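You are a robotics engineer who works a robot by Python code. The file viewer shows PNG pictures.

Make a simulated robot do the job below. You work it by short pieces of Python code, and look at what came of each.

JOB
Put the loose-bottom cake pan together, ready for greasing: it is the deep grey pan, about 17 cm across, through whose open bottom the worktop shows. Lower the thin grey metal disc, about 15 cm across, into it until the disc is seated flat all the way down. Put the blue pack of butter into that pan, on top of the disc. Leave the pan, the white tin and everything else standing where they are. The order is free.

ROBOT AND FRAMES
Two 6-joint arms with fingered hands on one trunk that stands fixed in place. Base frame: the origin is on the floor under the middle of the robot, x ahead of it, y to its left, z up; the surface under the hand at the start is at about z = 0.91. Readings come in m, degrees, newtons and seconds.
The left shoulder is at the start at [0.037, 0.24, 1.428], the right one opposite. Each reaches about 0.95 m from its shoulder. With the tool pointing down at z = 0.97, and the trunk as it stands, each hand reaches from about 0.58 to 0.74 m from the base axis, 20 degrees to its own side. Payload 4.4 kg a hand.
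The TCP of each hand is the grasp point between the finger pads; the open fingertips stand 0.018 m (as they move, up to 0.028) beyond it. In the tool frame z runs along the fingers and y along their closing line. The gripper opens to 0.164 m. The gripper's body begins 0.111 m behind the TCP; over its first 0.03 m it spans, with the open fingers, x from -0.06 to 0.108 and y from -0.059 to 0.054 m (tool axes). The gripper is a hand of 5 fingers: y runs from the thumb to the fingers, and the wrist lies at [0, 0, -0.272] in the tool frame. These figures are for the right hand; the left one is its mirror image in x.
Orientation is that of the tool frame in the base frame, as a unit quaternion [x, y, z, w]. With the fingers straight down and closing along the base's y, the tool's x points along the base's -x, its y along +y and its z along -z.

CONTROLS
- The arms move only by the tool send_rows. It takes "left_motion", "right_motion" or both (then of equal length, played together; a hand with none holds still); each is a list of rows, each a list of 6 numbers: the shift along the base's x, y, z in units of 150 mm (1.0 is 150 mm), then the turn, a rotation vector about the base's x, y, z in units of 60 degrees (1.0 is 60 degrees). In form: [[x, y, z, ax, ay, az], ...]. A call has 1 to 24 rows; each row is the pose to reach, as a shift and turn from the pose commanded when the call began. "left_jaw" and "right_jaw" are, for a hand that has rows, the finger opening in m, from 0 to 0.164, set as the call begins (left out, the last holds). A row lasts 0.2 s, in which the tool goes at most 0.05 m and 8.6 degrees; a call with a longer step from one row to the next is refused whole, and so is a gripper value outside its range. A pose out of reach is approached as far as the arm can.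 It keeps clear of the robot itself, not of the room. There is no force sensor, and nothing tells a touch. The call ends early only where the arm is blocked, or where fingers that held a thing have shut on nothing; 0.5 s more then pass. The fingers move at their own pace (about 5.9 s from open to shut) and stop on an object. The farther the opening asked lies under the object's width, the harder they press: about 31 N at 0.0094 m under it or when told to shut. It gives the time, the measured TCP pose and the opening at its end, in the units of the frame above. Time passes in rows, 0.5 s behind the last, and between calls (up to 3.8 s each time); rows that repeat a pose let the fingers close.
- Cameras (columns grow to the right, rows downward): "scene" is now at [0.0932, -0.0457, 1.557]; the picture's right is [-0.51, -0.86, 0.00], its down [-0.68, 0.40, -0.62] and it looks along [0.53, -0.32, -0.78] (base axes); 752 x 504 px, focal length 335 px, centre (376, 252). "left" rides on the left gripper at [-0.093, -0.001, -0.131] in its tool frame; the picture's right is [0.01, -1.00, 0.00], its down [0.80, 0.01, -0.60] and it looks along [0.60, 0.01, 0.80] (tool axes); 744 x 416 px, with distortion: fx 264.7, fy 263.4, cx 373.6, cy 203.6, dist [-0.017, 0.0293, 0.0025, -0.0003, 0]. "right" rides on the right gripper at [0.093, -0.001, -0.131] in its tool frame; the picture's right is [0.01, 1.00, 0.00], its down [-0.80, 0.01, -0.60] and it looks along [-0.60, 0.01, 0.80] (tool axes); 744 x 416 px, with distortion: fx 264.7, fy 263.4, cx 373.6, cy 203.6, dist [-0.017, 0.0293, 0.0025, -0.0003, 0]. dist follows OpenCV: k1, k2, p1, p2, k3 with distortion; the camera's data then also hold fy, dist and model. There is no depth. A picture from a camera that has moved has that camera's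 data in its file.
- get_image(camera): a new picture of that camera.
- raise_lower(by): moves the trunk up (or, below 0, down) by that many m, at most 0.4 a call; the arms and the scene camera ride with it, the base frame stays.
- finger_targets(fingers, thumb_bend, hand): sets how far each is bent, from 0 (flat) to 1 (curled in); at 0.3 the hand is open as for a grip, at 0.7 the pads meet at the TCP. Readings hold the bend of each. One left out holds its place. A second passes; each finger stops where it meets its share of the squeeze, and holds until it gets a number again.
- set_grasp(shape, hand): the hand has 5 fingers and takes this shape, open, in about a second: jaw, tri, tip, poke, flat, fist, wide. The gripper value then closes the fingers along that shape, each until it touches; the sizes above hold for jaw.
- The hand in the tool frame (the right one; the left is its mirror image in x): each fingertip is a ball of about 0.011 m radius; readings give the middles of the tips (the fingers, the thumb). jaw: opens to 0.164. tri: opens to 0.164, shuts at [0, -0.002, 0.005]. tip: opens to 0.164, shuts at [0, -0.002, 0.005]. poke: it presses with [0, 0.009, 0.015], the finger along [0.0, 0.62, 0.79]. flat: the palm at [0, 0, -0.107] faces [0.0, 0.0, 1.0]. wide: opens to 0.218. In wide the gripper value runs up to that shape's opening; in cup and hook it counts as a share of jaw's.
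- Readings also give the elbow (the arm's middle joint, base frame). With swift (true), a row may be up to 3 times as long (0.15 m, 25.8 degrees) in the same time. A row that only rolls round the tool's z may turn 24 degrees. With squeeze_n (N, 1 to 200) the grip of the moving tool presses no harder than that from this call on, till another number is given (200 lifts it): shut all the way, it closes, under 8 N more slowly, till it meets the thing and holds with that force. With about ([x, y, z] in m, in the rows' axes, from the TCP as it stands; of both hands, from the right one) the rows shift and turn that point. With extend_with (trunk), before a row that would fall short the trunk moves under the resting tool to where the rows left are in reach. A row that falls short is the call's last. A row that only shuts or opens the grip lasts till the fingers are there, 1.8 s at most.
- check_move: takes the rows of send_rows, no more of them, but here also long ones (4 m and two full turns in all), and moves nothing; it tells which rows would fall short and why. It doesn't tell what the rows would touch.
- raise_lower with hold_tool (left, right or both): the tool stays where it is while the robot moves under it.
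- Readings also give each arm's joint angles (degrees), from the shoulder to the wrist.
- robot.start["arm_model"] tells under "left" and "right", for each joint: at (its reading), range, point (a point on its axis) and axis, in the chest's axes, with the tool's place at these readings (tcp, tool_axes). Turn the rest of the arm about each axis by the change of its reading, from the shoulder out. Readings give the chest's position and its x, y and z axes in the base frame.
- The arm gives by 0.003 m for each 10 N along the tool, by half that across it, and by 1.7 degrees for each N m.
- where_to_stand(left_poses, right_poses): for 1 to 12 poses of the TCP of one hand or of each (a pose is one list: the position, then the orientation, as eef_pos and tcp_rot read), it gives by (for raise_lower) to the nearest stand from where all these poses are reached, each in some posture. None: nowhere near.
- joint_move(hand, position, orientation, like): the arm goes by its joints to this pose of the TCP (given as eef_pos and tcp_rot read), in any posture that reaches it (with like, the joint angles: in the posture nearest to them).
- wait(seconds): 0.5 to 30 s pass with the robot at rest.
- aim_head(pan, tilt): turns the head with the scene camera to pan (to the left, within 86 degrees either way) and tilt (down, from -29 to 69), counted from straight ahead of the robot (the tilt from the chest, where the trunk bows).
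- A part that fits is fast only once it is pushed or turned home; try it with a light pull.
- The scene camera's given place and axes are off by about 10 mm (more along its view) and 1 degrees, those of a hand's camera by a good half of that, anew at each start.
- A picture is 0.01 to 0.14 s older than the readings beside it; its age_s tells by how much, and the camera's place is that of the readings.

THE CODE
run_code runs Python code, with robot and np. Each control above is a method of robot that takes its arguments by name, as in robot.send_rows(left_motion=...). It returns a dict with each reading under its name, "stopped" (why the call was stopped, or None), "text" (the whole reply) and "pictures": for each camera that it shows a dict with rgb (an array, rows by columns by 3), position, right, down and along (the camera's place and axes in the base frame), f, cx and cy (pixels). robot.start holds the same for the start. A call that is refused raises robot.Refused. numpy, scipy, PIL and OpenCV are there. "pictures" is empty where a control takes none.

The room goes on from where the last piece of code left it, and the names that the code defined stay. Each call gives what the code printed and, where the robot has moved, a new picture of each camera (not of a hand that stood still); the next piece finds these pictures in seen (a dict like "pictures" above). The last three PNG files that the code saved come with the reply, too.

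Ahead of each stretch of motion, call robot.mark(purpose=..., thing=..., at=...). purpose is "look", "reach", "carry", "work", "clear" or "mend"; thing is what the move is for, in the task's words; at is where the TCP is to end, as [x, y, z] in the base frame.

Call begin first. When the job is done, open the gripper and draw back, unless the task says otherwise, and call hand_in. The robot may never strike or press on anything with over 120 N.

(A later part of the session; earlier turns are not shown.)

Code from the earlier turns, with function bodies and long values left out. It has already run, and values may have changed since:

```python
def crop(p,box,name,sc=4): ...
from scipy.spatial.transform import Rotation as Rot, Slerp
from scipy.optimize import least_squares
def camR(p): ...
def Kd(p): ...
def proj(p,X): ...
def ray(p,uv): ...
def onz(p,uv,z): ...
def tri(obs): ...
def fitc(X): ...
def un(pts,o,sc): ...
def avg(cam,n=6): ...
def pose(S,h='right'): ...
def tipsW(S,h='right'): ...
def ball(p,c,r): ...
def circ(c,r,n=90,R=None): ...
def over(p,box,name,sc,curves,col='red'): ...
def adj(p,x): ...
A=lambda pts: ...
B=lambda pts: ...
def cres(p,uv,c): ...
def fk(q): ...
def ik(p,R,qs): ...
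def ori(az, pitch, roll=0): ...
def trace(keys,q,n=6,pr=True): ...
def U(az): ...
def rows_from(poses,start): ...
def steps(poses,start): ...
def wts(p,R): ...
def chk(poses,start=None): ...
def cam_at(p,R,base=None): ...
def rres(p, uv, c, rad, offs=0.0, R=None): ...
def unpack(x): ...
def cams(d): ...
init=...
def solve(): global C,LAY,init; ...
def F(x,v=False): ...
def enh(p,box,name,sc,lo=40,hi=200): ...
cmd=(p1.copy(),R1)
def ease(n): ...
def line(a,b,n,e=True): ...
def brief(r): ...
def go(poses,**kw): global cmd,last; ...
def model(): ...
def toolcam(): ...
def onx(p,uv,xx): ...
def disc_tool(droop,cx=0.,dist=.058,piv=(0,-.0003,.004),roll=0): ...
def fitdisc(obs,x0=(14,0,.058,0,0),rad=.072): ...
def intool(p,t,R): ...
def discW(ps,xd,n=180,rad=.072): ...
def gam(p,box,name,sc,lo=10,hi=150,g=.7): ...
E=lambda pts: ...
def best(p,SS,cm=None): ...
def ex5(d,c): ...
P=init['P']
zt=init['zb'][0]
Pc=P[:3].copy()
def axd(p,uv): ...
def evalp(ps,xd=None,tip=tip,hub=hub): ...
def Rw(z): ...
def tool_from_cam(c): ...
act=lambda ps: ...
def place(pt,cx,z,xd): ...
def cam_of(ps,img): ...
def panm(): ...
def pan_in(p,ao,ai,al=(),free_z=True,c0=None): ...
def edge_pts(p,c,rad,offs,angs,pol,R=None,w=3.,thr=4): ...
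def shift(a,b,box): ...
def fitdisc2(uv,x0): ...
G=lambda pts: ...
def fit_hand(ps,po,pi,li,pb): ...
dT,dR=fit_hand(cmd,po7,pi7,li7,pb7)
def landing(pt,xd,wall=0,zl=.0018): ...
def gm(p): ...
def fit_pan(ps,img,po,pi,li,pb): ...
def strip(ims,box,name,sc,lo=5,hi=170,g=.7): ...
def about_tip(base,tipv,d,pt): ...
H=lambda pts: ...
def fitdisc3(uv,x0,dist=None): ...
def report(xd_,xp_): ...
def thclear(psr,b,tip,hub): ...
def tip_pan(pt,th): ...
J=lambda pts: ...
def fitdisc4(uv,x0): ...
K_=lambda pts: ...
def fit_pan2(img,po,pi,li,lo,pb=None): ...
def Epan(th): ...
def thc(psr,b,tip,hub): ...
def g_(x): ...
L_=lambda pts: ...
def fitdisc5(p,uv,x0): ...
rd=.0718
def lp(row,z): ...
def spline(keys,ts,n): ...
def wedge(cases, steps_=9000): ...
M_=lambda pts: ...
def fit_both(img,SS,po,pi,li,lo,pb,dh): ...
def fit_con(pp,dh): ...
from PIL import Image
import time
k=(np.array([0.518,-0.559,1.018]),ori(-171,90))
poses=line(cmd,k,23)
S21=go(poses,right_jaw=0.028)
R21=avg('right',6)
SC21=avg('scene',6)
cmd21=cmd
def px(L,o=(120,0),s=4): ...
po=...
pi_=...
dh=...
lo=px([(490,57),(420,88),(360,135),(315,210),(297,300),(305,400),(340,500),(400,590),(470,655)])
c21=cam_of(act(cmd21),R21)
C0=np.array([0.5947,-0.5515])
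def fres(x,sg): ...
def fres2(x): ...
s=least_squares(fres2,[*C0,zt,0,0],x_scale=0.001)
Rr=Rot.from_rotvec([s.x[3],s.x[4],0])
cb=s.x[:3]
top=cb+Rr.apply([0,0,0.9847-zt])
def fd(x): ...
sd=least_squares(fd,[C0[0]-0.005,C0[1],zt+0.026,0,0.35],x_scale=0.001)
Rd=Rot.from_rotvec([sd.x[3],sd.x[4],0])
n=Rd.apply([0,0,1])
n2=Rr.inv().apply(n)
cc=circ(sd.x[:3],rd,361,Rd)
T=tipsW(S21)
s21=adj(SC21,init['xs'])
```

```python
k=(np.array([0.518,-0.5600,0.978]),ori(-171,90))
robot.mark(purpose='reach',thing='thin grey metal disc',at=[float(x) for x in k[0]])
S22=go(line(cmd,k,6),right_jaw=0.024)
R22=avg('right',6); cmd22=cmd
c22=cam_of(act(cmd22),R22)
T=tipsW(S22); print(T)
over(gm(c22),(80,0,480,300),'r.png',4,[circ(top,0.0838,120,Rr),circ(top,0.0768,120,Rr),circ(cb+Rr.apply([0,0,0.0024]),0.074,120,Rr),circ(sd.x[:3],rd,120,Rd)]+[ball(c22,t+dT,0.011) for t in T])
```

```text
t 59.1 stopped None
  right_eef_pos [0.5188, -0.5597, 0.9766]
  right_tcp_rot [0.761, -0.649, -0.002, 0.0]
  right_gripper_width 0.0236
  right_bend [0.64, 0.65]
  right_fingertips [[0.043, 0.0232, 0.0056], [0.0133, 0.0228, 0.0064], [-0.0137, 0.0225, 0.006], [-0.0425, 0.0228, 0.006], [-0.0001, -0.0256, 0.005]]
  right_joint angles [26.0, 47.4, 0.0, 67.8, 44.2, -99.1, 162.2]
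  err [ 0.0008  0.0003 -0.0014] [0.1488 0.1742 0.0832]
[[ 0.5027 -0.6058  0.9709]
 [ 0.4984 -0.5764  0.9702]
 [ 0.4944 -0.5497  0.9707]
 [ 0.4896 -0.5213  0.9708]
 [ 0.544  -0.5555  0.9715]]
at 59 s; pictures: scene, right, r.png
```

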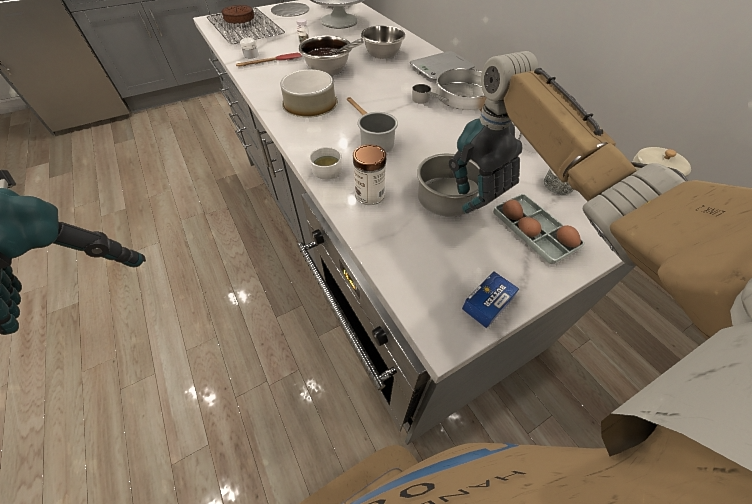

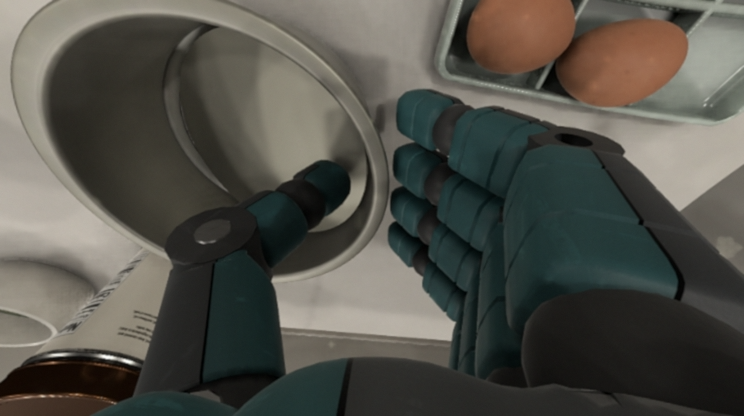

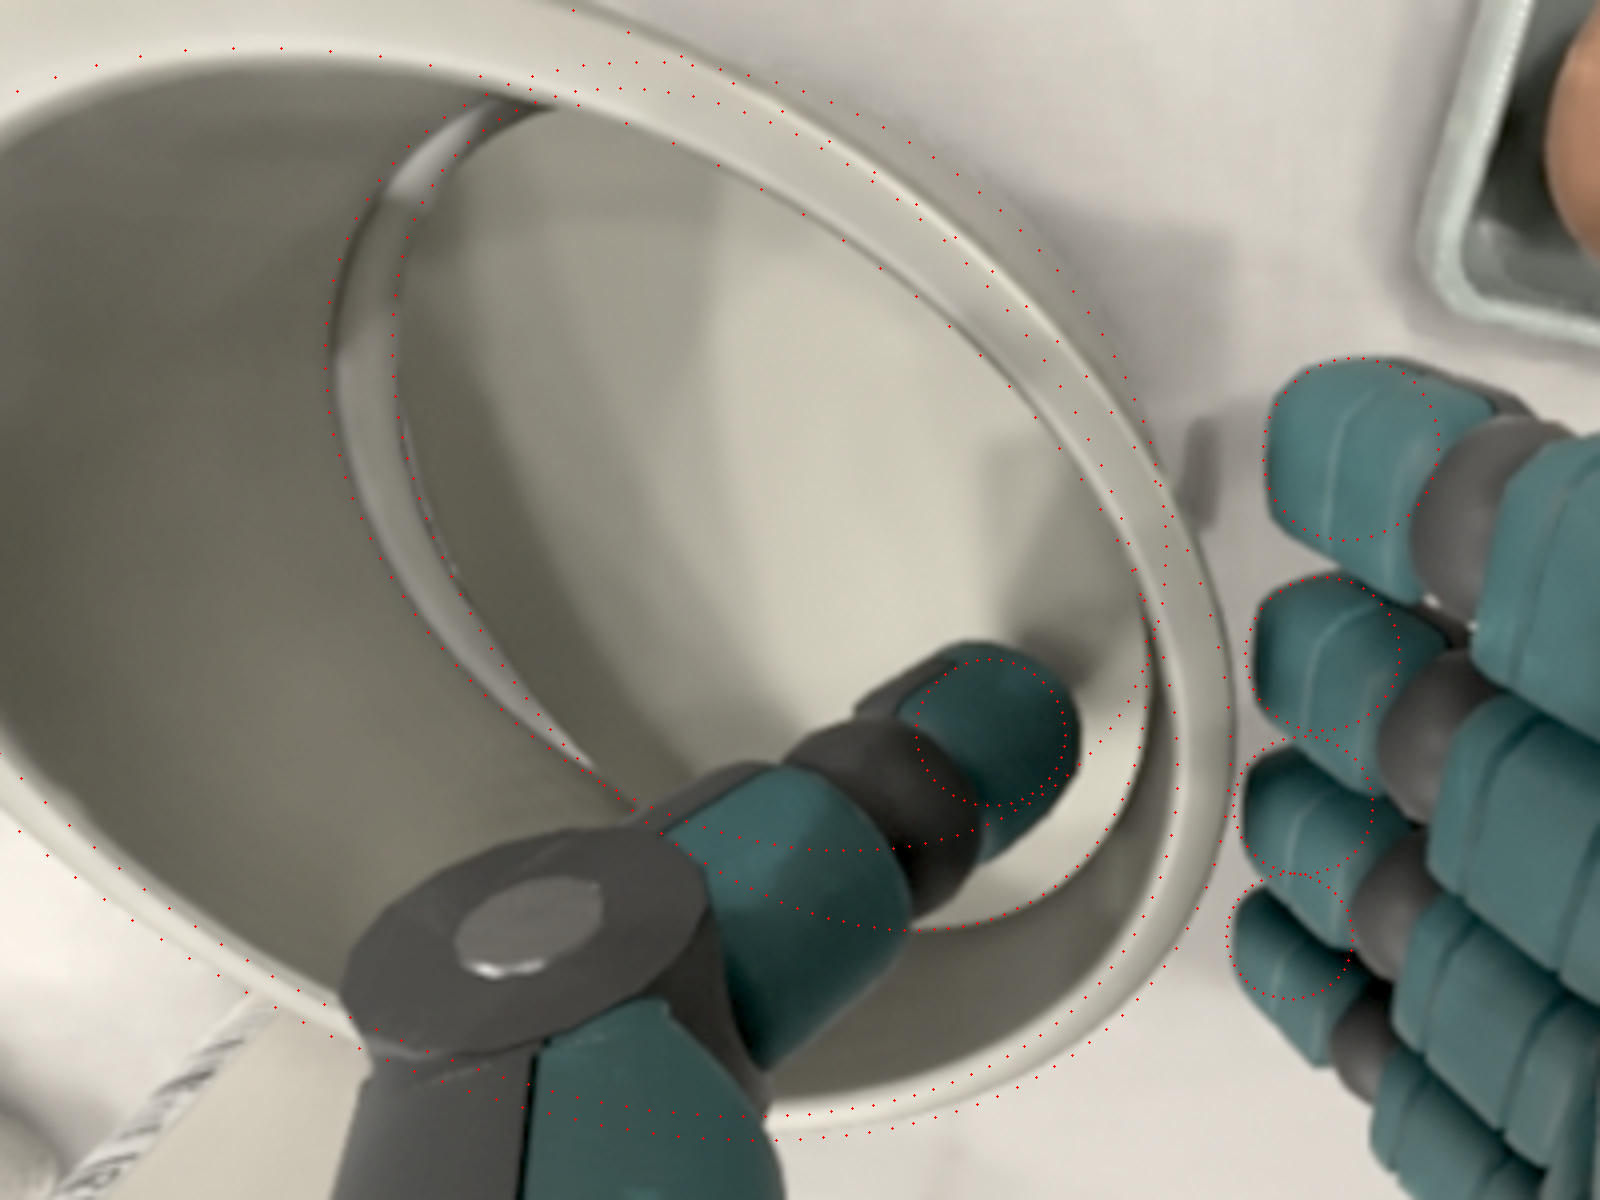

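```python
u=U(-171)
k1=(cmd[0]-0.0012*u,cmd[1]); k2=(k1[0]+np.array([0,0,-0.007]),cmd[1])
robot.mark(purpose='work',thing='thin grey metal disc',at=[float(x) for x in k2[0]])
S23=go(line(cmd,k1,2)+line(k1,k2,4),right_jaw=0.012,squeeze_n=24)
R23=avg('right',6); cmd23=cmd
c23=cam_of(act(cmd23),R23)
T=tipsW(S23); print(T)
over(gm(c23),(80,0,480,300),'r.png',4,[circ(sd.x[:3],rd,120,Rd)])
print(shift(R22,R23,(450,10,730,90)))
```

```text
t 61.5 stopped None
  right_eef_pos [0.521, -0.5606, 0.9745]
  right_tcp_rot [0.761, -0.648, 0.0, -0.004]
  right_gripper_width 0.0108
  right_bend [0.67, 0.67]
  right_fingertips [[0.0427, 0.0169, 0.007], [0.0142, 0.0169, 0.0069], [-0.0142, 0.0175, 0.0068], [-0.043, 0.0174, 0.0081], [0.0004, -0.0194, 0.0029]]
  right_joint angles [26.2, 47.0, 0.0, 67.2, 44.0, -98.3, 161.9]
  err [ 0.0018 -0.0008  0.0035] [ 0.3487 -0.2978  0.1705]
[[ 0.5112 -0.6054  0.9672]
 [ 0.5066 -0.5773  0.9674]
 [ 0.5015 -0.5493  0.9677]
 [ 0.497  -0.5209  0.9665]
 [ 0.5402 -0.5579  0.9717]]
[8.6363 1.1924]
at 62 s; pictures: scene, right, r.png
```

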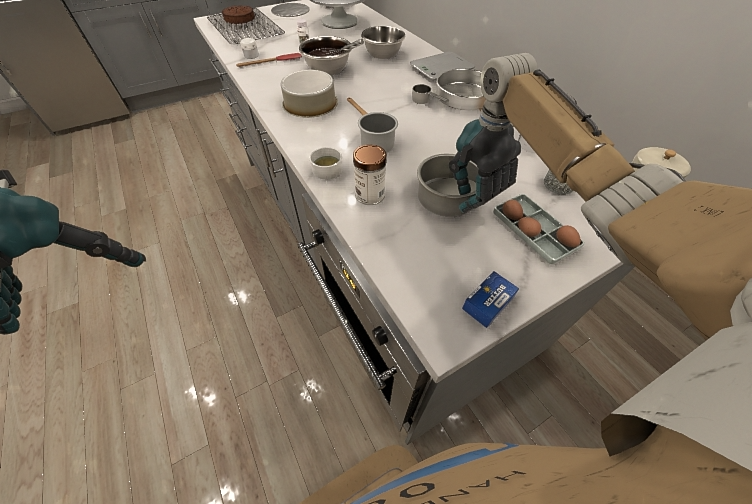

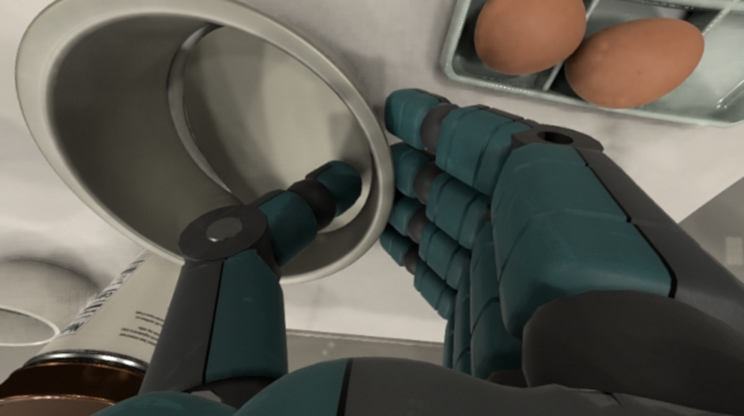

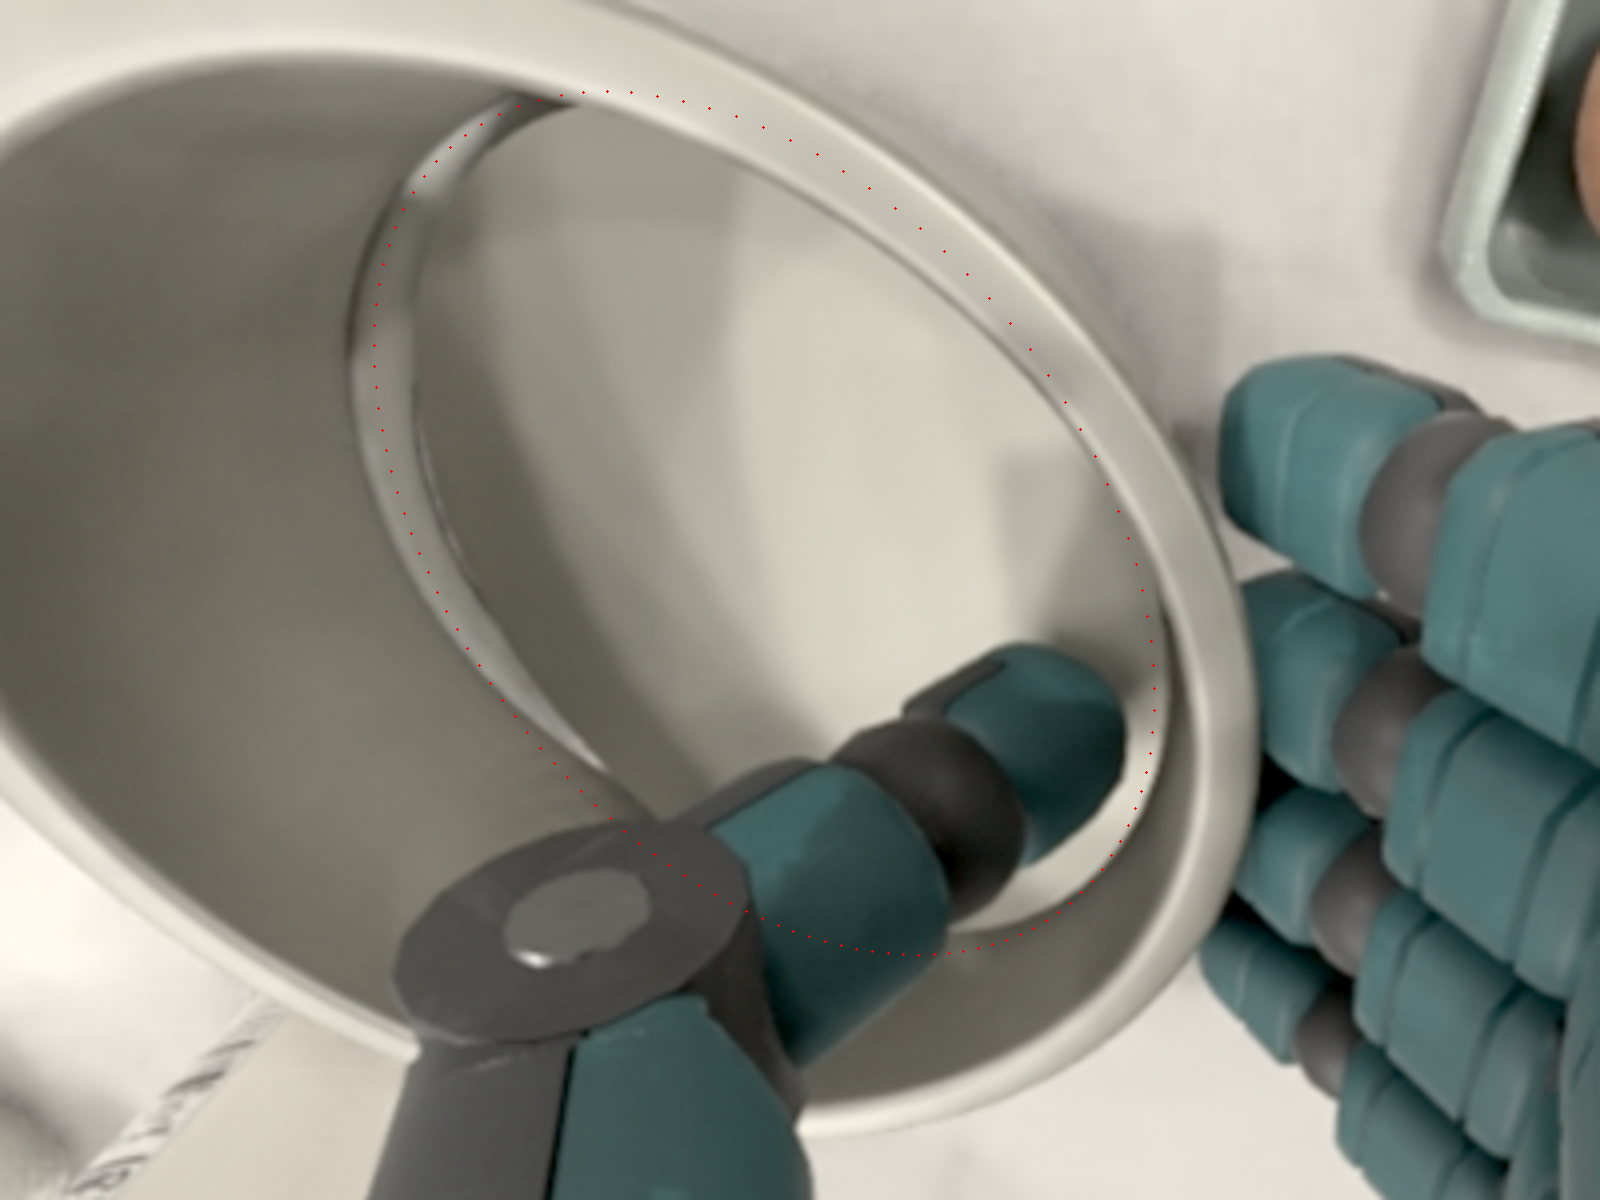

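```python
k1=(cmd[0]+np.array([0,0,-0.002]),cmd[1]); k2=(cmd[0]+np.array([0,0,-0.004]),cmd[1])
robot.mark(purpose='work',thing='thin grey metal disc',at=[float(x) for x in k2[0]])
S24=go([k1]+line(k1,k2,4),right_jaw=0.0,squeeze_n=24)
R24=avg('right',6); cmd24=cmd
T=tipsW(S24); print(T)
strip([R23,R24],(130,0,440,290),'r.png',3)
```

```text
t 62.9 stopped None
  right_eef_pos [0.521, -0.5608, 0.9749]
  right_tcp_rot [0.759, -0.651, 0.005, -0.009]
  right_gripper_width 0.0033
  right_bend [0.69, 0.75]
  right_fingertips [[0.0425, 0.0127, 0.0072], [0.0142, 0.0119, 0.0067], [-0.0145, 0.0127, 0.007], [-0.0436, 0.0116, 0.0066], [0.0001, -0.0106, 0.0001]]
  right_joint angles [25.8, 47.3, 0.0, 67.3, 44.7, -97.3, 162.2]
  err [ 0.0018 -0.001   0.0079] [ 0.4121 -1.1055 -0.2399]
[[ 0.5151 -0.6047  0.9673]
 [ 0.5115 -0.5766  0.9679]
 [ 0.5064 -0.5484  0.9677]
 [ 0.503  -0.5194  0.9682]
 [ 0.5315 -0.5593  0.975 ]]
at 63 s; pictures: scene, right, r.png
```

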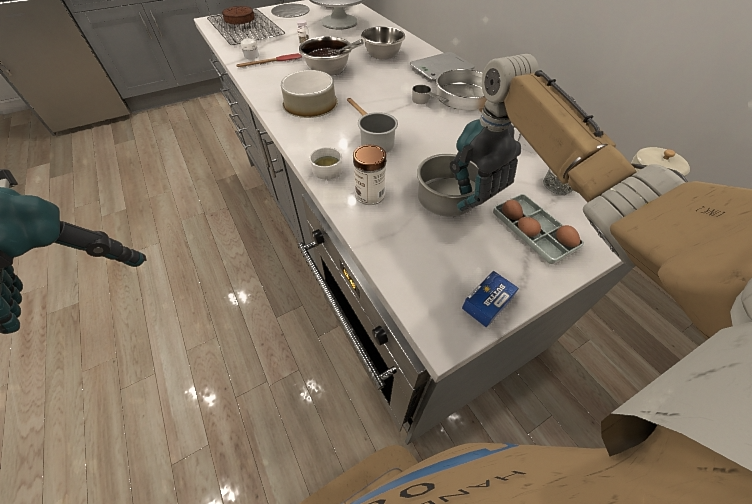

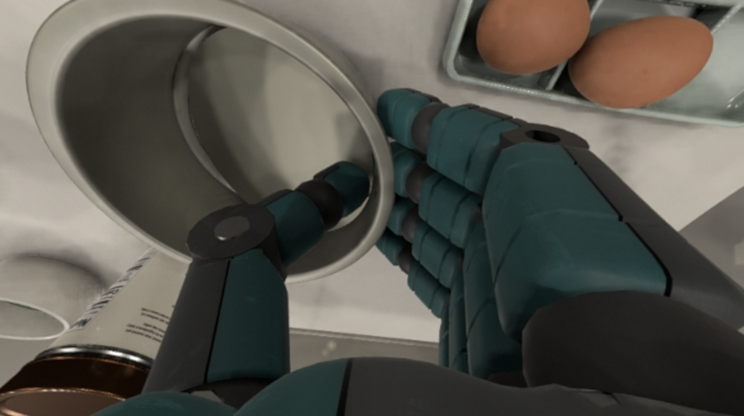

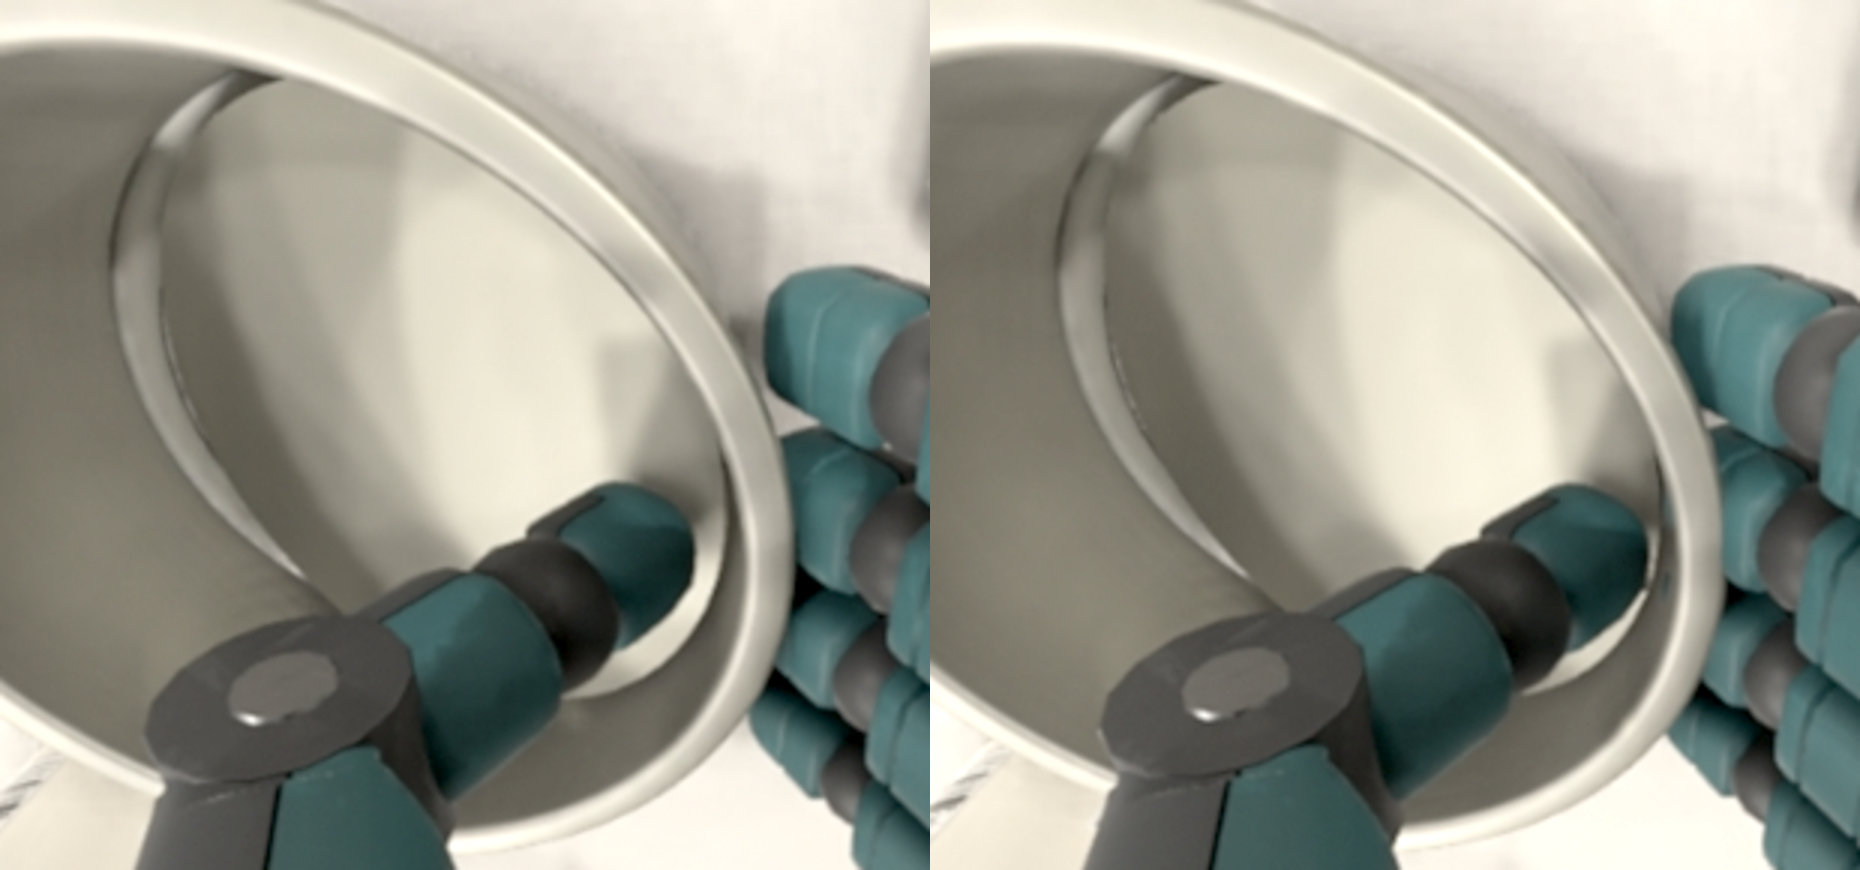

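```python
SC24=avg('scene',6)
strip([SC21,SC24],(400,130,520,230),'s.png',7,5,230,0.8)
print(shift(SC21,SC24,(300,130,400,215)), shift(SC21,SC24,(412,150,450,215)))
crop(gm(R24),(15,0,415,300),'r.png',4)
print(S24['text'][-900:])
```

```text
[0.1064 0.049 ] [0.0697 0.1576]
433, 0.0927, 0.0058], [-0.014, 0.0931, 0.0059], [0.0144, 0.0919, 0.0063], [0.043, 0.093, 0.0061], [0.0003, -0.0968, 0.0033]]
left_joint angles: [50.7, 13.7, 0.0, 59.4, 15.7, -108.4, 98.0]
left_elbow: [0.3312, 0.2774, 1.2326]
right_eef_pos: [0.521, -0.5608, 0.9749]
right_tcp_rot: [0.759, -0.651, 0.005, -0.009]
right_gripper_width: 0.0033
right_shape: jaw
right_bend: [0.69, 0.75]
right_fingertips: [[0.0425, 0.0127, 0.0072], [0.0142, 0.0119, 0.0067], [-0.0145, 0.0127, 0.007], [-0.0436, 0.0116, 0.0066], [0.0001, -0.0106, 0.0001]]
right_joint angles: [25.8, 47.3, 0.0, 67.3, 44.7, -97.3, 162.2]
right_elbow: [0.1893, -0.4888, 1.2239]
right joints allow a turn about the tool's z of: [10.0, -330.0]
trunk travel left (down, up): [-0.672, 0.07]
chest position: [0.0072, -0.0016, 1.4188]
chest axes: [[1.0, -0.0001, -0.0061], [0.0001, 1.0, 0.0007], [0.0061, -0.0007, 1.0]]
head pan, tilt: [-30.5, 51.3]
at 63 s; pictures: s.png, r.png
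```

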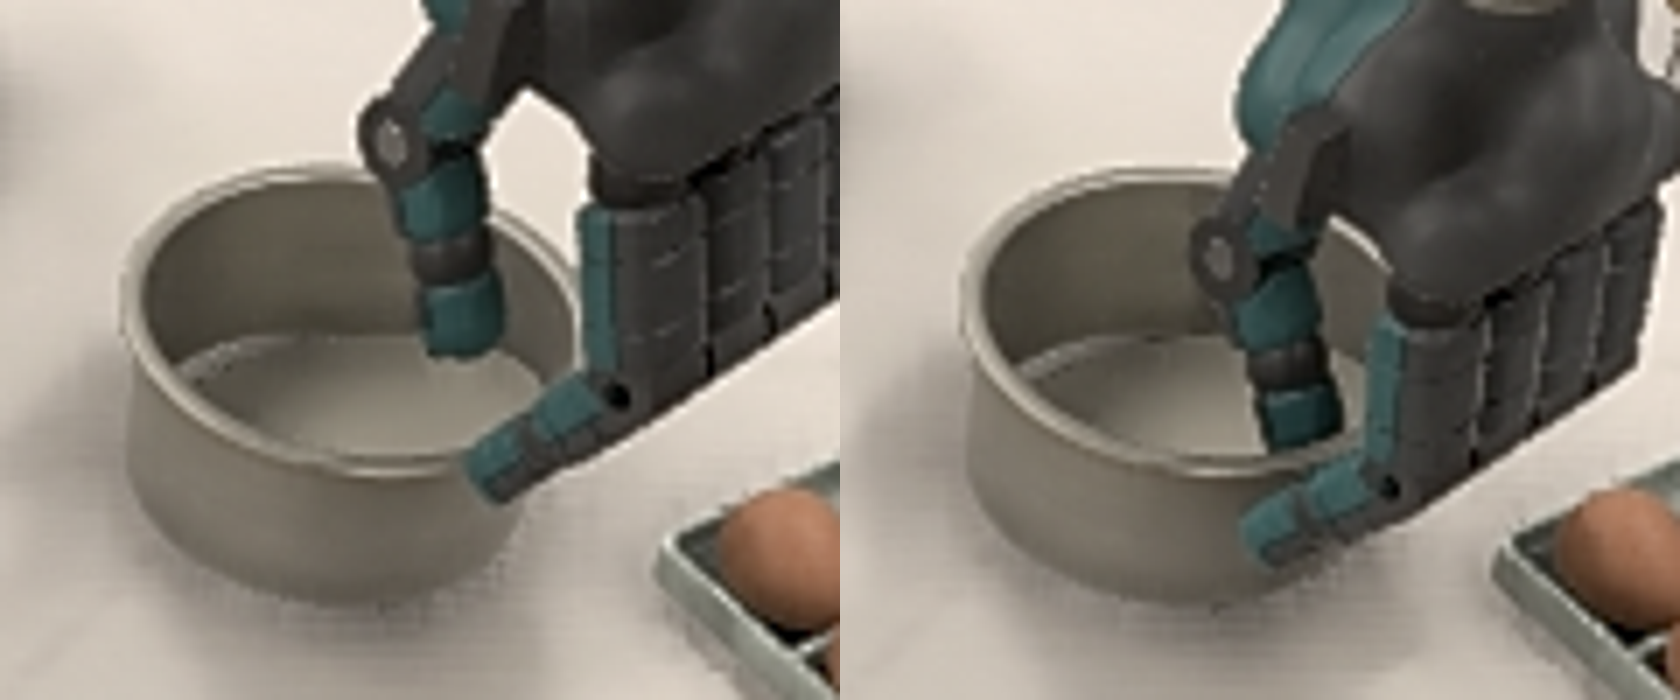

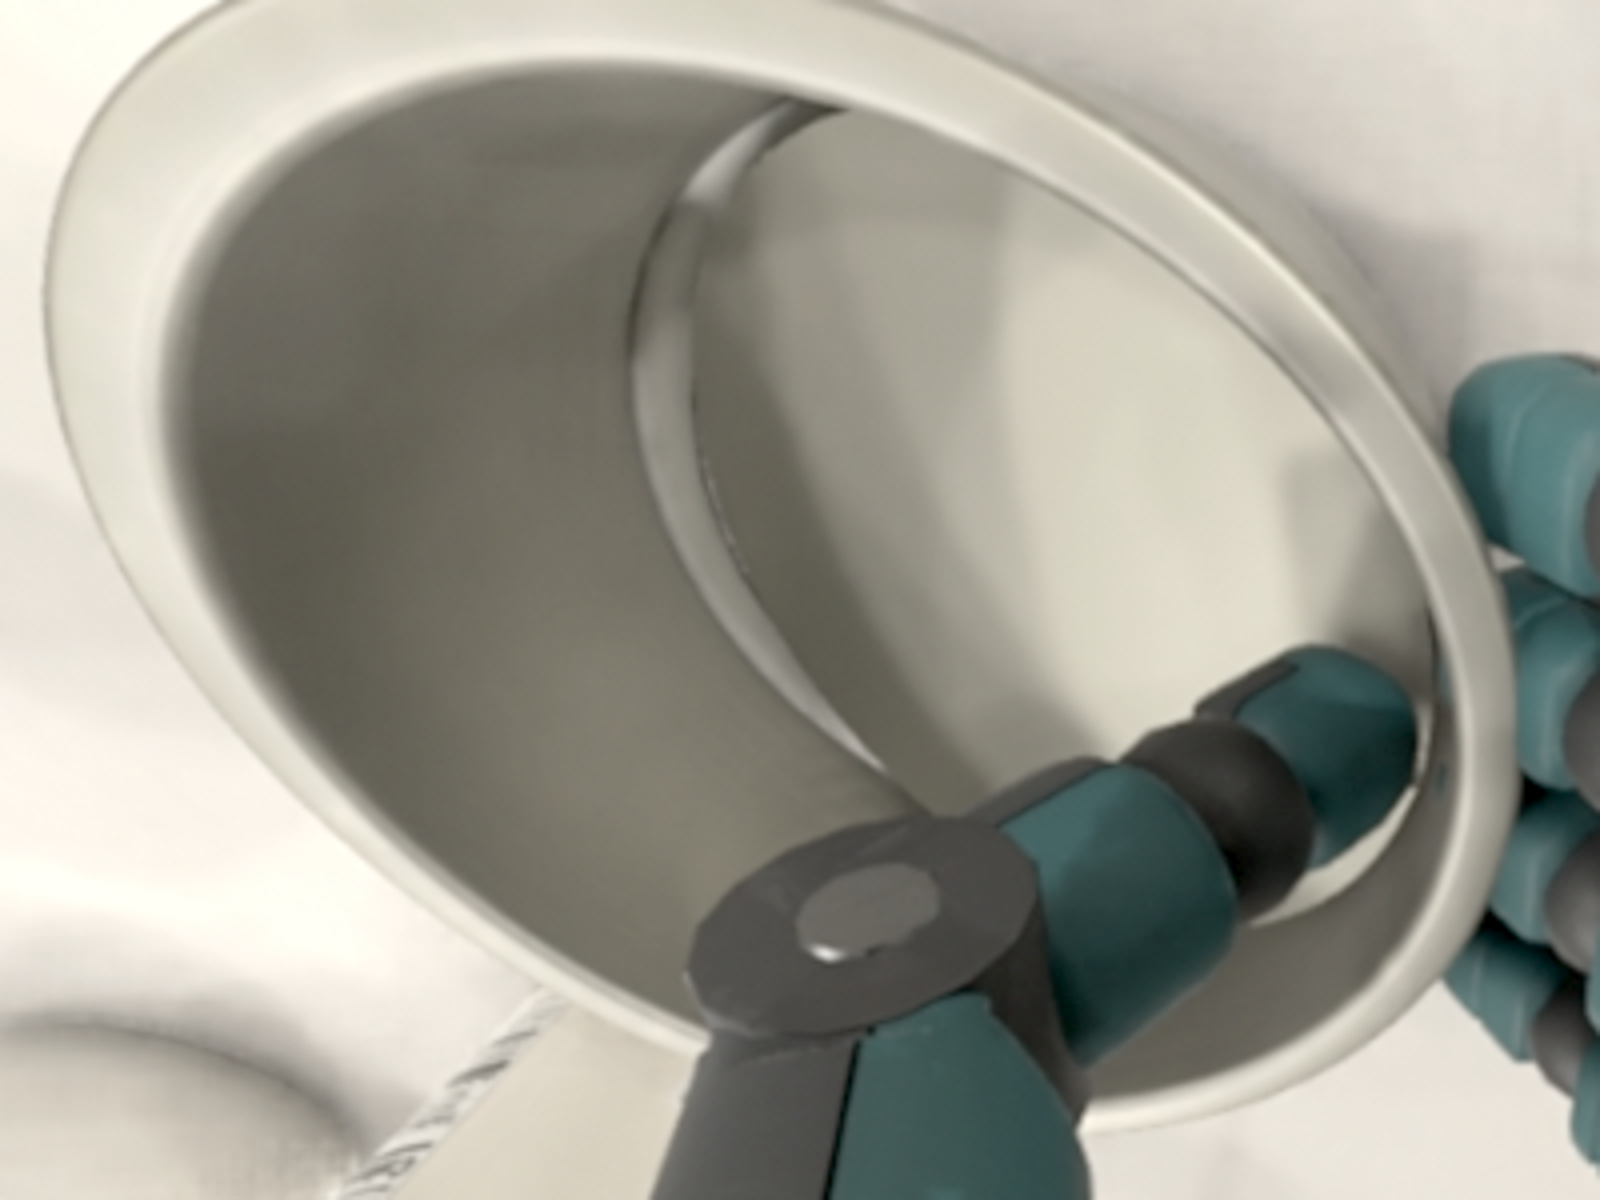

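```python
import cv2
from scipy.ndimage import map_coordinates, gaussian_filter
def edgefit(img,cam,X,Nn,half=4,sign=0):
    # X: 3D pts; Nn: 3D outward offset; returns subpixel edge px
    g=gaussian_filter(img['rgb'].astype(float).mean(2),0.6)
    a=proj(cam,X); b=proj(cam,X+Nn); d=b-a; d/=np.linalg.norm(d,axis=1)[:,None]
    ts=np.linspace(-half,half,8*half+1); out=[];w=[]
    for p,n in zip(a,d):
        q=p+ts[:,None]*n; v=map_coordinates(g,[q[:,1],q[:,0]],order=3,mode='nearest'); dv=np.gradient(v,ts)
        s=np.abs(dv) if sign==0 else sign*dv
        i=s.argmax(); out.append(q[i]); w.append(s[i])
    return np.array(out),np.array(w)
def unwrap(img,cam,c,z,Rr=None,rs=np.linspace(0.054,0.082,281),az=np.radians(np.linspace(-75,85,641))):
    A,Rq=np.meshgrid(az,rs); X=np.c_[(Rq*np.cos(A)).ravel(),(Rq*np.sin(A)).ravel(),np.full(A.size,z)]
    if Rr is not None: X=Rr.apply(X)
    uv=proj(cam,X+c); g=img['rgb'].astype(float).mean(2)
    return map_coordinates(g,[uv[:,1],uv[:,0]],order=3,mode='nearest').reshape(A.shape)
def ring(c,r,z,azs,Rr):
    a=np.radians(azs); n=np.c_[np.cos(a),np.sin(a),0*a]
    return c+Rr.apply(n*r+[0,0,z]),Rr.apply(n)*0.001
def fitpan(img,cam,x0):
    x=np.array(x0,float)
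    for it,half in enumerate((9,4,3)):
        Rr=Rot.from_rotvec([x[3],x[4],0]); c=x[:3]
        X,Nn=ring(c,0.0762,0.0734,np.r_[np.arange(-75,50,4),np.arange(125,160,4)],Rr); e1,w1=edgefit(img,cam,X,Nn,half+2,1)
        X,Nn=ring(c,0.074,0.0024,np.r_[np.arange(-50,-28,3),np.arange(10,70,3)],Rr); e2,w2=edgefit(img,cam,X,Nn,half,-1)
        def f(x):
            Rr=Rot.from_rotvec([x[3],x[4],0]); c=x[:3]
            return np.r_[rres(cam,e1,c+Rr.apply([0,0,0.0734]),0.0803,-0.0035,Rr),rres(cam,e2,c+Rr.apply([0,0,0.0024]),0.074,0,Rr)]
        s=least_squares(f,x,x_scale=0.001,loss='soft_l1',f_scale=0.3); x=s.x
    print(x[:3],np.degrees(x[3:]),'rms',s.fun.std().round(2))
    return x
outs=[];fits={}
for nm,img,SS_ in (('21',R21,S21),('22',R22,S22),('23',R23,S23),('24',R24,S24)):
    cam=cam_of(pose(SS_),img); x=fitpan(img,cam,[0.5934,-0.5523,0.912,0,0.01]); fits[nm]=(cam,x)
    u_=unwrap(img,cam,x[:3],0.0024,Rot.from_rotvec([x[3],x[4],0])); outs.append(u_/np.median(u_))
im=np.vstack([np.clip(o[::-1]*150-50,0,255) for o in outs]).astype(np.uint8)
Image.fromarray(im).resize((1282,im.shape[0])).save('u.png')
```

```text
[ 0.5939 -0.5508  0.9127] [-0.4495  2.9689] rms 0.8
[ 0.5945 -0.5507  0.9116] [-0.4576  2.7933] rms 1.21
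[ 0.594  -0.5521  0.9118] [-0.2375  2.8155] rms 1.32
[ 0.5931 -0.5526  0.9119] [-0.3955  2.8852] rms 1.26
at 63 s; pictures: u.png
```

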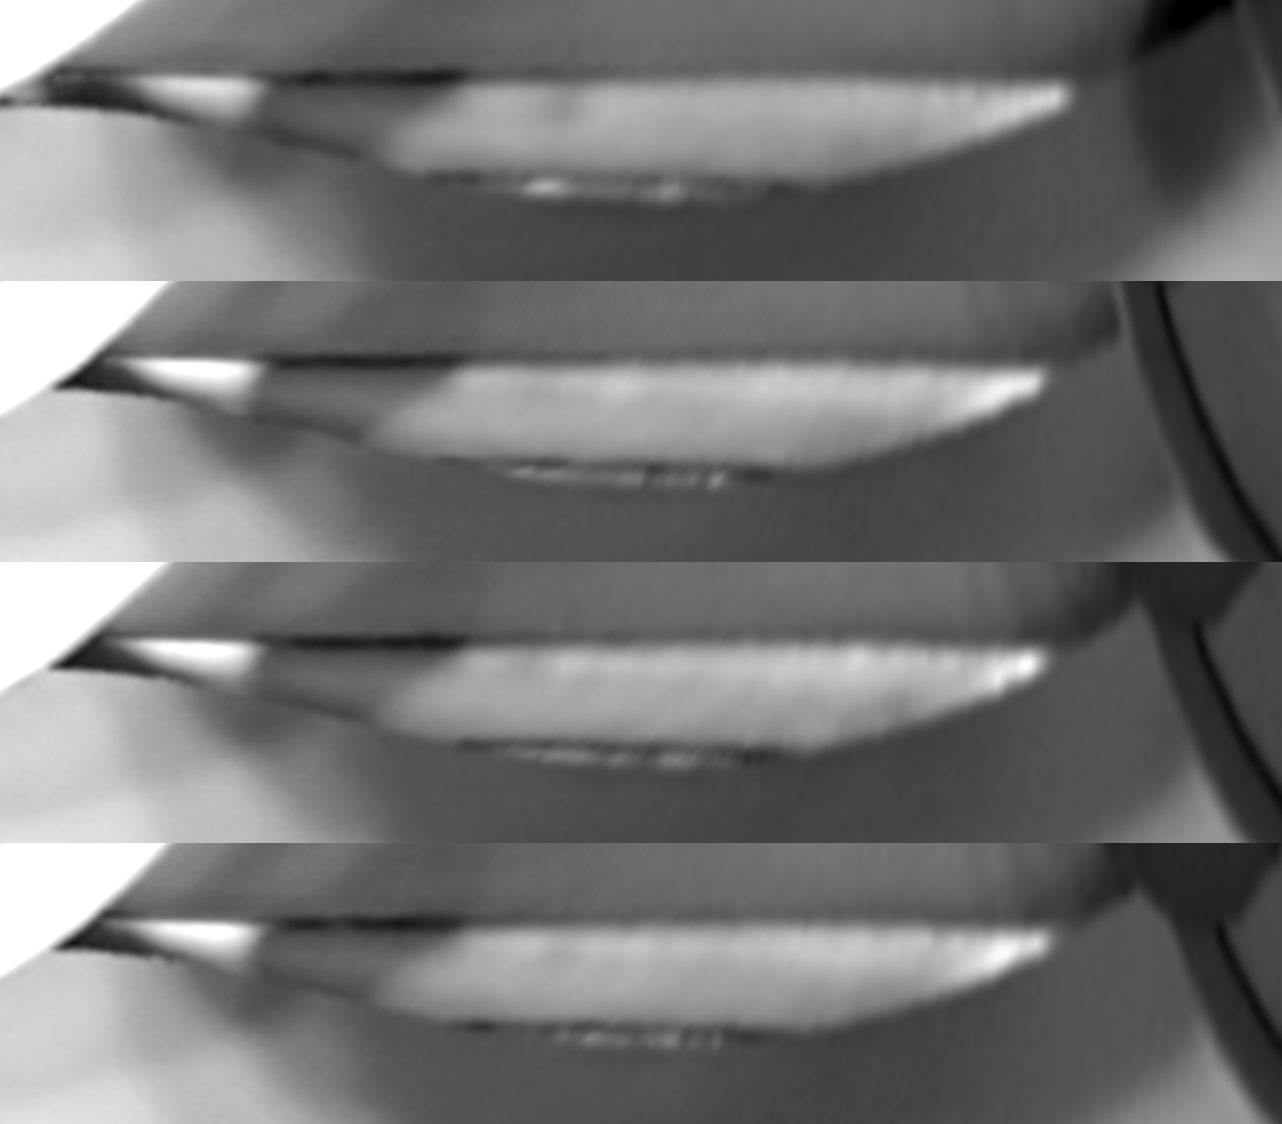

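```python
import shutil,os,importlib.util,scipy
print([ (c,shutil.which(c)) for c in ('gcc','cc','clang','tcc')], os.cpu_count(), np.__version__, scipy.__version__)
print([(m,importlib.util.find_spec(m) is not None) for m in ('numba','cffi')])
t=time.time(); a=np.random.rand(20000).astype(np.float64)
for i in range(5000): b=a*a+a
print((time.time()-t)/5000)
```

```text
[('gcc', None), ('cc', None), ('clang', None), ('tcc', None)] 2 2.3.5 1.16.1
[('numba', False), ('cffi', False)]
1.4095878601074219e-05
at 63 s; pictures: none, as the robot has not moved
```

```python
def mkhyp(n,seed):
    g=np.random.default_rng(seed)
    H=dict(N=g.choice([12,16,16,20,24,24,32],n),ph=g.random(n),hL=g.uniform(0.0015,0.0045,n),ht=g.uniform(0.0006,0.0018,n),mu=g.uniform(0.2,1.0,n),mup=g.uniform(0.7,1.3,n),k=10**g.uniform(5.0,5.6,n),Rh=np.full(n,0.0633),r=np.full(n,0.072),tau=g.choice([1e9,1e9,3.0],n))
    # choose wall radius so that the wedge sits at about 20.5 deg
    th=np.radians(20.5); nn=np.array([np.sin(th),0,np.cos(th)]); Rw=[];C=[]
    be=np.linspace(0,np.pi/2-1e-3,91)
    for i in range(n):
        al=(np.arange(H['N'][i])+H['ph'][i])*2*np.pi/H['N'][i]; r=H['r'][i]; ht=H['ht'][i]
        cz=r*np.sin(th)+ht*np.cos(th); a=al[np.cos(al)>0.5]
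        dn=np.cos(be)[None]*np.cos(a)[:,None]*nn[0]-np.sin(be)[None]*nn[2]
        dep=-cz*np.sin(be)+r*np.sqrt(1-dn**2)+ht*abs(dn)-(H['Rh'][i]*np.cos(be)-H['hL'][i]*np.sin(be))
        cx=(-dep/(np.cos(be)[None]*np.cos(a)[:,None])).max(1).min()
        dn=np.cos(al)*nn[0]; Rw.append((cx*np.cos(al)+r*np.sqrt(1-dn**2)+ht*abs(dn)).max()); C.append([cx,0,cz])
    H['Rw']=np.array(Rw); H['c0']=np.array(C); return H
def sub(D,i): return {k:v[i].copy() for k,v in D.items()}
def st0(H):
    n=len(H['N']); th=np.radians(20.5)
    return dict(c=H['c0'].copy(),n=np.tile([np.sin(th),0,np.cos(th)],(n,1)),v=np.zeros((n,3)),w=np.zeros((n,3)),f=np.tile([0,0,0.2],(n,1)),fv=np.zeros((n,3)),B=np.zeros((n,67,3)))
BE=np.linspace(0,np.pi/2,31).astype(np.float32); cB,sB=np.cos(BE),np.sin(BE)
def cr(a,b): return np.stack([a[:,1]*b[:,2]-a[:,2]*b[:,1],a[:,2]*b[:,0]-a[:,0]*b[:,2],a[:,0]*b[:,1]-a[:,1]*b[:,0]],1)
def dot(a,b): return np.einsum('ij,ij->i',a,b)
def sim(H,X,fc,T,dt=2.5e-4,m=0.6,W=0.9,rf=0.013,log=None):
    n=len(H['N']); j=np.arange(32); al=(j[None]+H['ph'][:,None])*2*np.pi/H['N'][:,None]; ok=j[None]<H['N'][:,None]
    ux,uy=np.cos(al),np.sin(al); r,ht=H['r'],H['ht']; It=m*0.072**2/4; mf=0.6; kf=np.array([5000,5000,2300.]); df=1.6*np.sqrt(kf*mf)
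    c,nn,v,w,f,fv,B=[X[k] for k in ('c','n','v','w','f','fv','B')]; Fm=np.zeros(n); I=J=None
    for s in range(int(T/dt)):
        if s%20==0:
            if I is not None: B[:]=0; B[I,J]=Ba
            un=ux*nn[:,:1]+uy*nn[:,1:2]; cu=ux*c[:,:1]+uy*c[:,1:2]
            dw=cu+r[:,None]*np.sqrt(1-un**2)+ht[:,None]*abs(un)-H['Rw'][:,None]
            iw,jw=np.nonzero(ok&(dw>-0.00025))
            il,jl=np.nonzero(ok&((un>0.3*np.hypot(nn[:,:1],nn[:,1:2]))|(nn[:,2:]>0.995)))
            F32=lambda a:a.astype(np.float32)[:,None]
            dn=F32(un[il,jl])*cB-F32(nn[il,2])*sB
            dep=F32(cu[il,jl]-H['Rh'][il])*cB-F32(c[il,2]-H['hL'][il])*sB+F32(r[il])*np.sqrt(np.maximum(1-dn*dn,0))+F32(ht[il])*abs(dn)
            b=dep.argmin(1); ar=np.arange(len(b)); d0=dep[ar,b]; dm=dep[ar,np.maximum(b-1,0)]; dp=dep[ar,np.minimum(b+1,30)]
            off=np.where((b>0)&(b<30),0.5*(dm-dp)/np.maximum(dm-2*d0+dp,1e-9),0); be=(b+off)*np.pi/60
            kk=d0>-0.0005; il,jl,be=il[kk],jl[kk],be[kk]
            it=np.arange(n); I=np.r_[iw,il,it,it]; J=np.r_[jw,32+jl,it*0+64,it*0+65]; ns=len(I)-n
            D=np.r_[np.c_[ux[iw,jw],uy[iw,jw],0*iw],np.c_[ux[il,jl]*np.cos(be),uy[il,jl]*np.cos(be),-np.sin(be)],np.tile([0,0,-1.],(n,1))]
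            O=np.r_[H['Rw'][iw],H['Rh'][il]*np.cos(be)-H['hL'][il]*np.sin(be),np.zeros(n)]
            Is=I[:ns]; K=np.r_[H['k'][Is],np.full(n,2e4)]; K[len(iw):len(iw)+len(il)]*=np.where(nn[il,2]>0.985,0.1,1)
            MU=np.r_[H['mu'][Is],H['mup']]; Ba=B[I,J]; rI,hI=r[Is],ht[Is]; dec=(1-dt/H['tau'][I])[:,None]
        nI=nn[Is]; dn=dot(D,nI); sq=np.sqrt(np.maximum(1-dn*dn,1e-5))
        arm=(rI/sq)[:,None]*(D-dn[:,None]*nI)+(hI*np.tanh(dn*30))[:,None]*nI
        dep=dot(c[Is],D)+rI*sq+hI*abs(dn)-O
        fd=dot(f-c,nn); af=f-c-fd[:,None]*nn
        arm=np.concatenate([arm,af]); dep=np.concatenate([dep,rf-fd]); Nn=np.concatenate([-D,-nn])
        vel=v[I]+cr(w[I],arm); vel[ns:]-=fv; vn=dot(vel,Nn)
        fn=np.where(dep>0,np.maximum(K*dep-40*vn,0),0)
        vt=vel-vn[:,None]*Nn; Ba=(Ba-dot(Ba,Nn)[:,None]*Nn)*dec-(K*dt)[:,None]*vt
        lim=MU*fn; Ba*=np.minimum(1,lim/(np.sqrt(dot(Ba,Ba))+1e-12))[:,None]
        ft=Ba-20*vt; ft*=np.minimum(1,lim/(np.sqrt(dot(ft,ft))+1e-12))[:,None]
        F=fn[:,None]*Nn+ft; M=cr(arm,F)
        Fs=np.stack([np.bincount(I,F[:,q],n) for q in range(3)],1); Ms=np.stack([np.bincount(I,M[:,q],n) for q in range(3)],1)
        Fs[:,2]-=W; v+=dt*(Fs/m-8*v); w+=dt*(Ms/It-8*w); c+=dt*v; nn+=dt*cr(w,nn); nn/=np.sqrt(dot(nn,nn))[:,None]
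        if fc is not None:
            rr=np.hypot(f[:,0],f[:,1]); pw=np.maximum(rr+rf-H['Rw']-0.0007,0)*2e4
            Ff=-F[ns:]+kf*(fc(s*dt)-f)-df*fv; Ff[:,:2]-=(pw/(rr+1e-9))[:,None]*f[:,:2]
            fv+=dt*Ff/mf; f+=dt*fv; Fm=np.maximum(Fm,fn[ns:])
        if log is not None and s%200==0: log.append((s*dt,state(H,X),fn[ns:].copy(),f.copy()))
    B[:]=0; B[I,J]=Ba
    return Fm
def state(H,X):
    nn,c=X['n'],X['c']; sn=np.hypot(nn[:,0],nn[:,1])+1e-9; az=np.arctan2(nn[:,1],nn[:,0])
    lowz=c[:,2]-H['r']*sn-H['ht']*nn[:,2]
    return np.c_[np.degrees(np.arcsin(np.clip(sn,0,1))),np.degrees(az),(lowz-H['hL'])*1000]
def place(X,az,rad,rf=0.013):
    a=np.radians(az)+np.arctan2(X['n'][:,1],X['n'][:,0]); p=np.c_[rad*np.cos(a),rad*np.sin(a),0*a]
    p[:,2]=X['c'][:,2]+(rf-dot((p-X['c'])[:,:2],X['n'][:,:2]))/X['n'][:,2]; X['f'][:]=p; X['fv'][:]=0
    return p.copy(),np.c_[np.cos(a),np.sin(a),0*a]
def away(X): X['f'][:]=[0,0,0.3]; X['fv'][:]=0
t=time.time()
Hh=mkhyp(240,1); X=st0(Hh); sim(Hh,X,None,0.4); s0=state(Hh,X)
p,u=place(X,-158,0.057); sim(Hh,X,lambda t:p+[0,0,-0.013*np.interp(t,[0,.3,.7,.9],[0,1,1,0])],0.95); away(X); sim(Hh,X,None,0.4); s1=state(Hh,X)
p,u=place(X,182,0.054); sim(Hh,X,lambda t:p+[0,0,-np.interp(t,[0,.2,.3,.6],[0,.0065,.0065,.0105])]+u*np.interp(t,[.3,.6],[0,0.012]),0.9); s2=state(Hh,X)
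print(time.time()-t)
w0=(s0[:,0]>18)&(s0[:,2]<-0.5); w1=w0&(s1[:,0]>18)&(s1[:,2]<-0.5); w2=w1&(s2[:,0]>18)&(s2[:,2]<-0.5)&(abs(s2[:,0]-s1[:,0])<0.6)
print(w0.sum(),w1.sum(),w2.sum())
for k in ('N','hL','ht','mu','mup','k','Rw'): print(k,np.percentile(Hh[k][w2],[5,25,50,75,95]) if w2.any() else None)
```

```text
8.087501764297485
240 236 149
N [12. 16. 20. 24. 32.]
hL [0.0021 0.0028 0.0035 0.004  0.0044]
ht [0.0006 0.0009 0.0012 0.0016 0.0017]
mu [0.2395 0.3853 0.5256 0.7397 0.9516]
mup [0.7324 0.8403 0.9939 1.1509 1.273 ]
k [107386.0462 138098.1409 202174.3082 256827.5653 352144.0703]
Rw [0.0736 0.0739 0.0741 0.0745 0.0748]
at 63 s; pictures: none, as the robot has not moved
```

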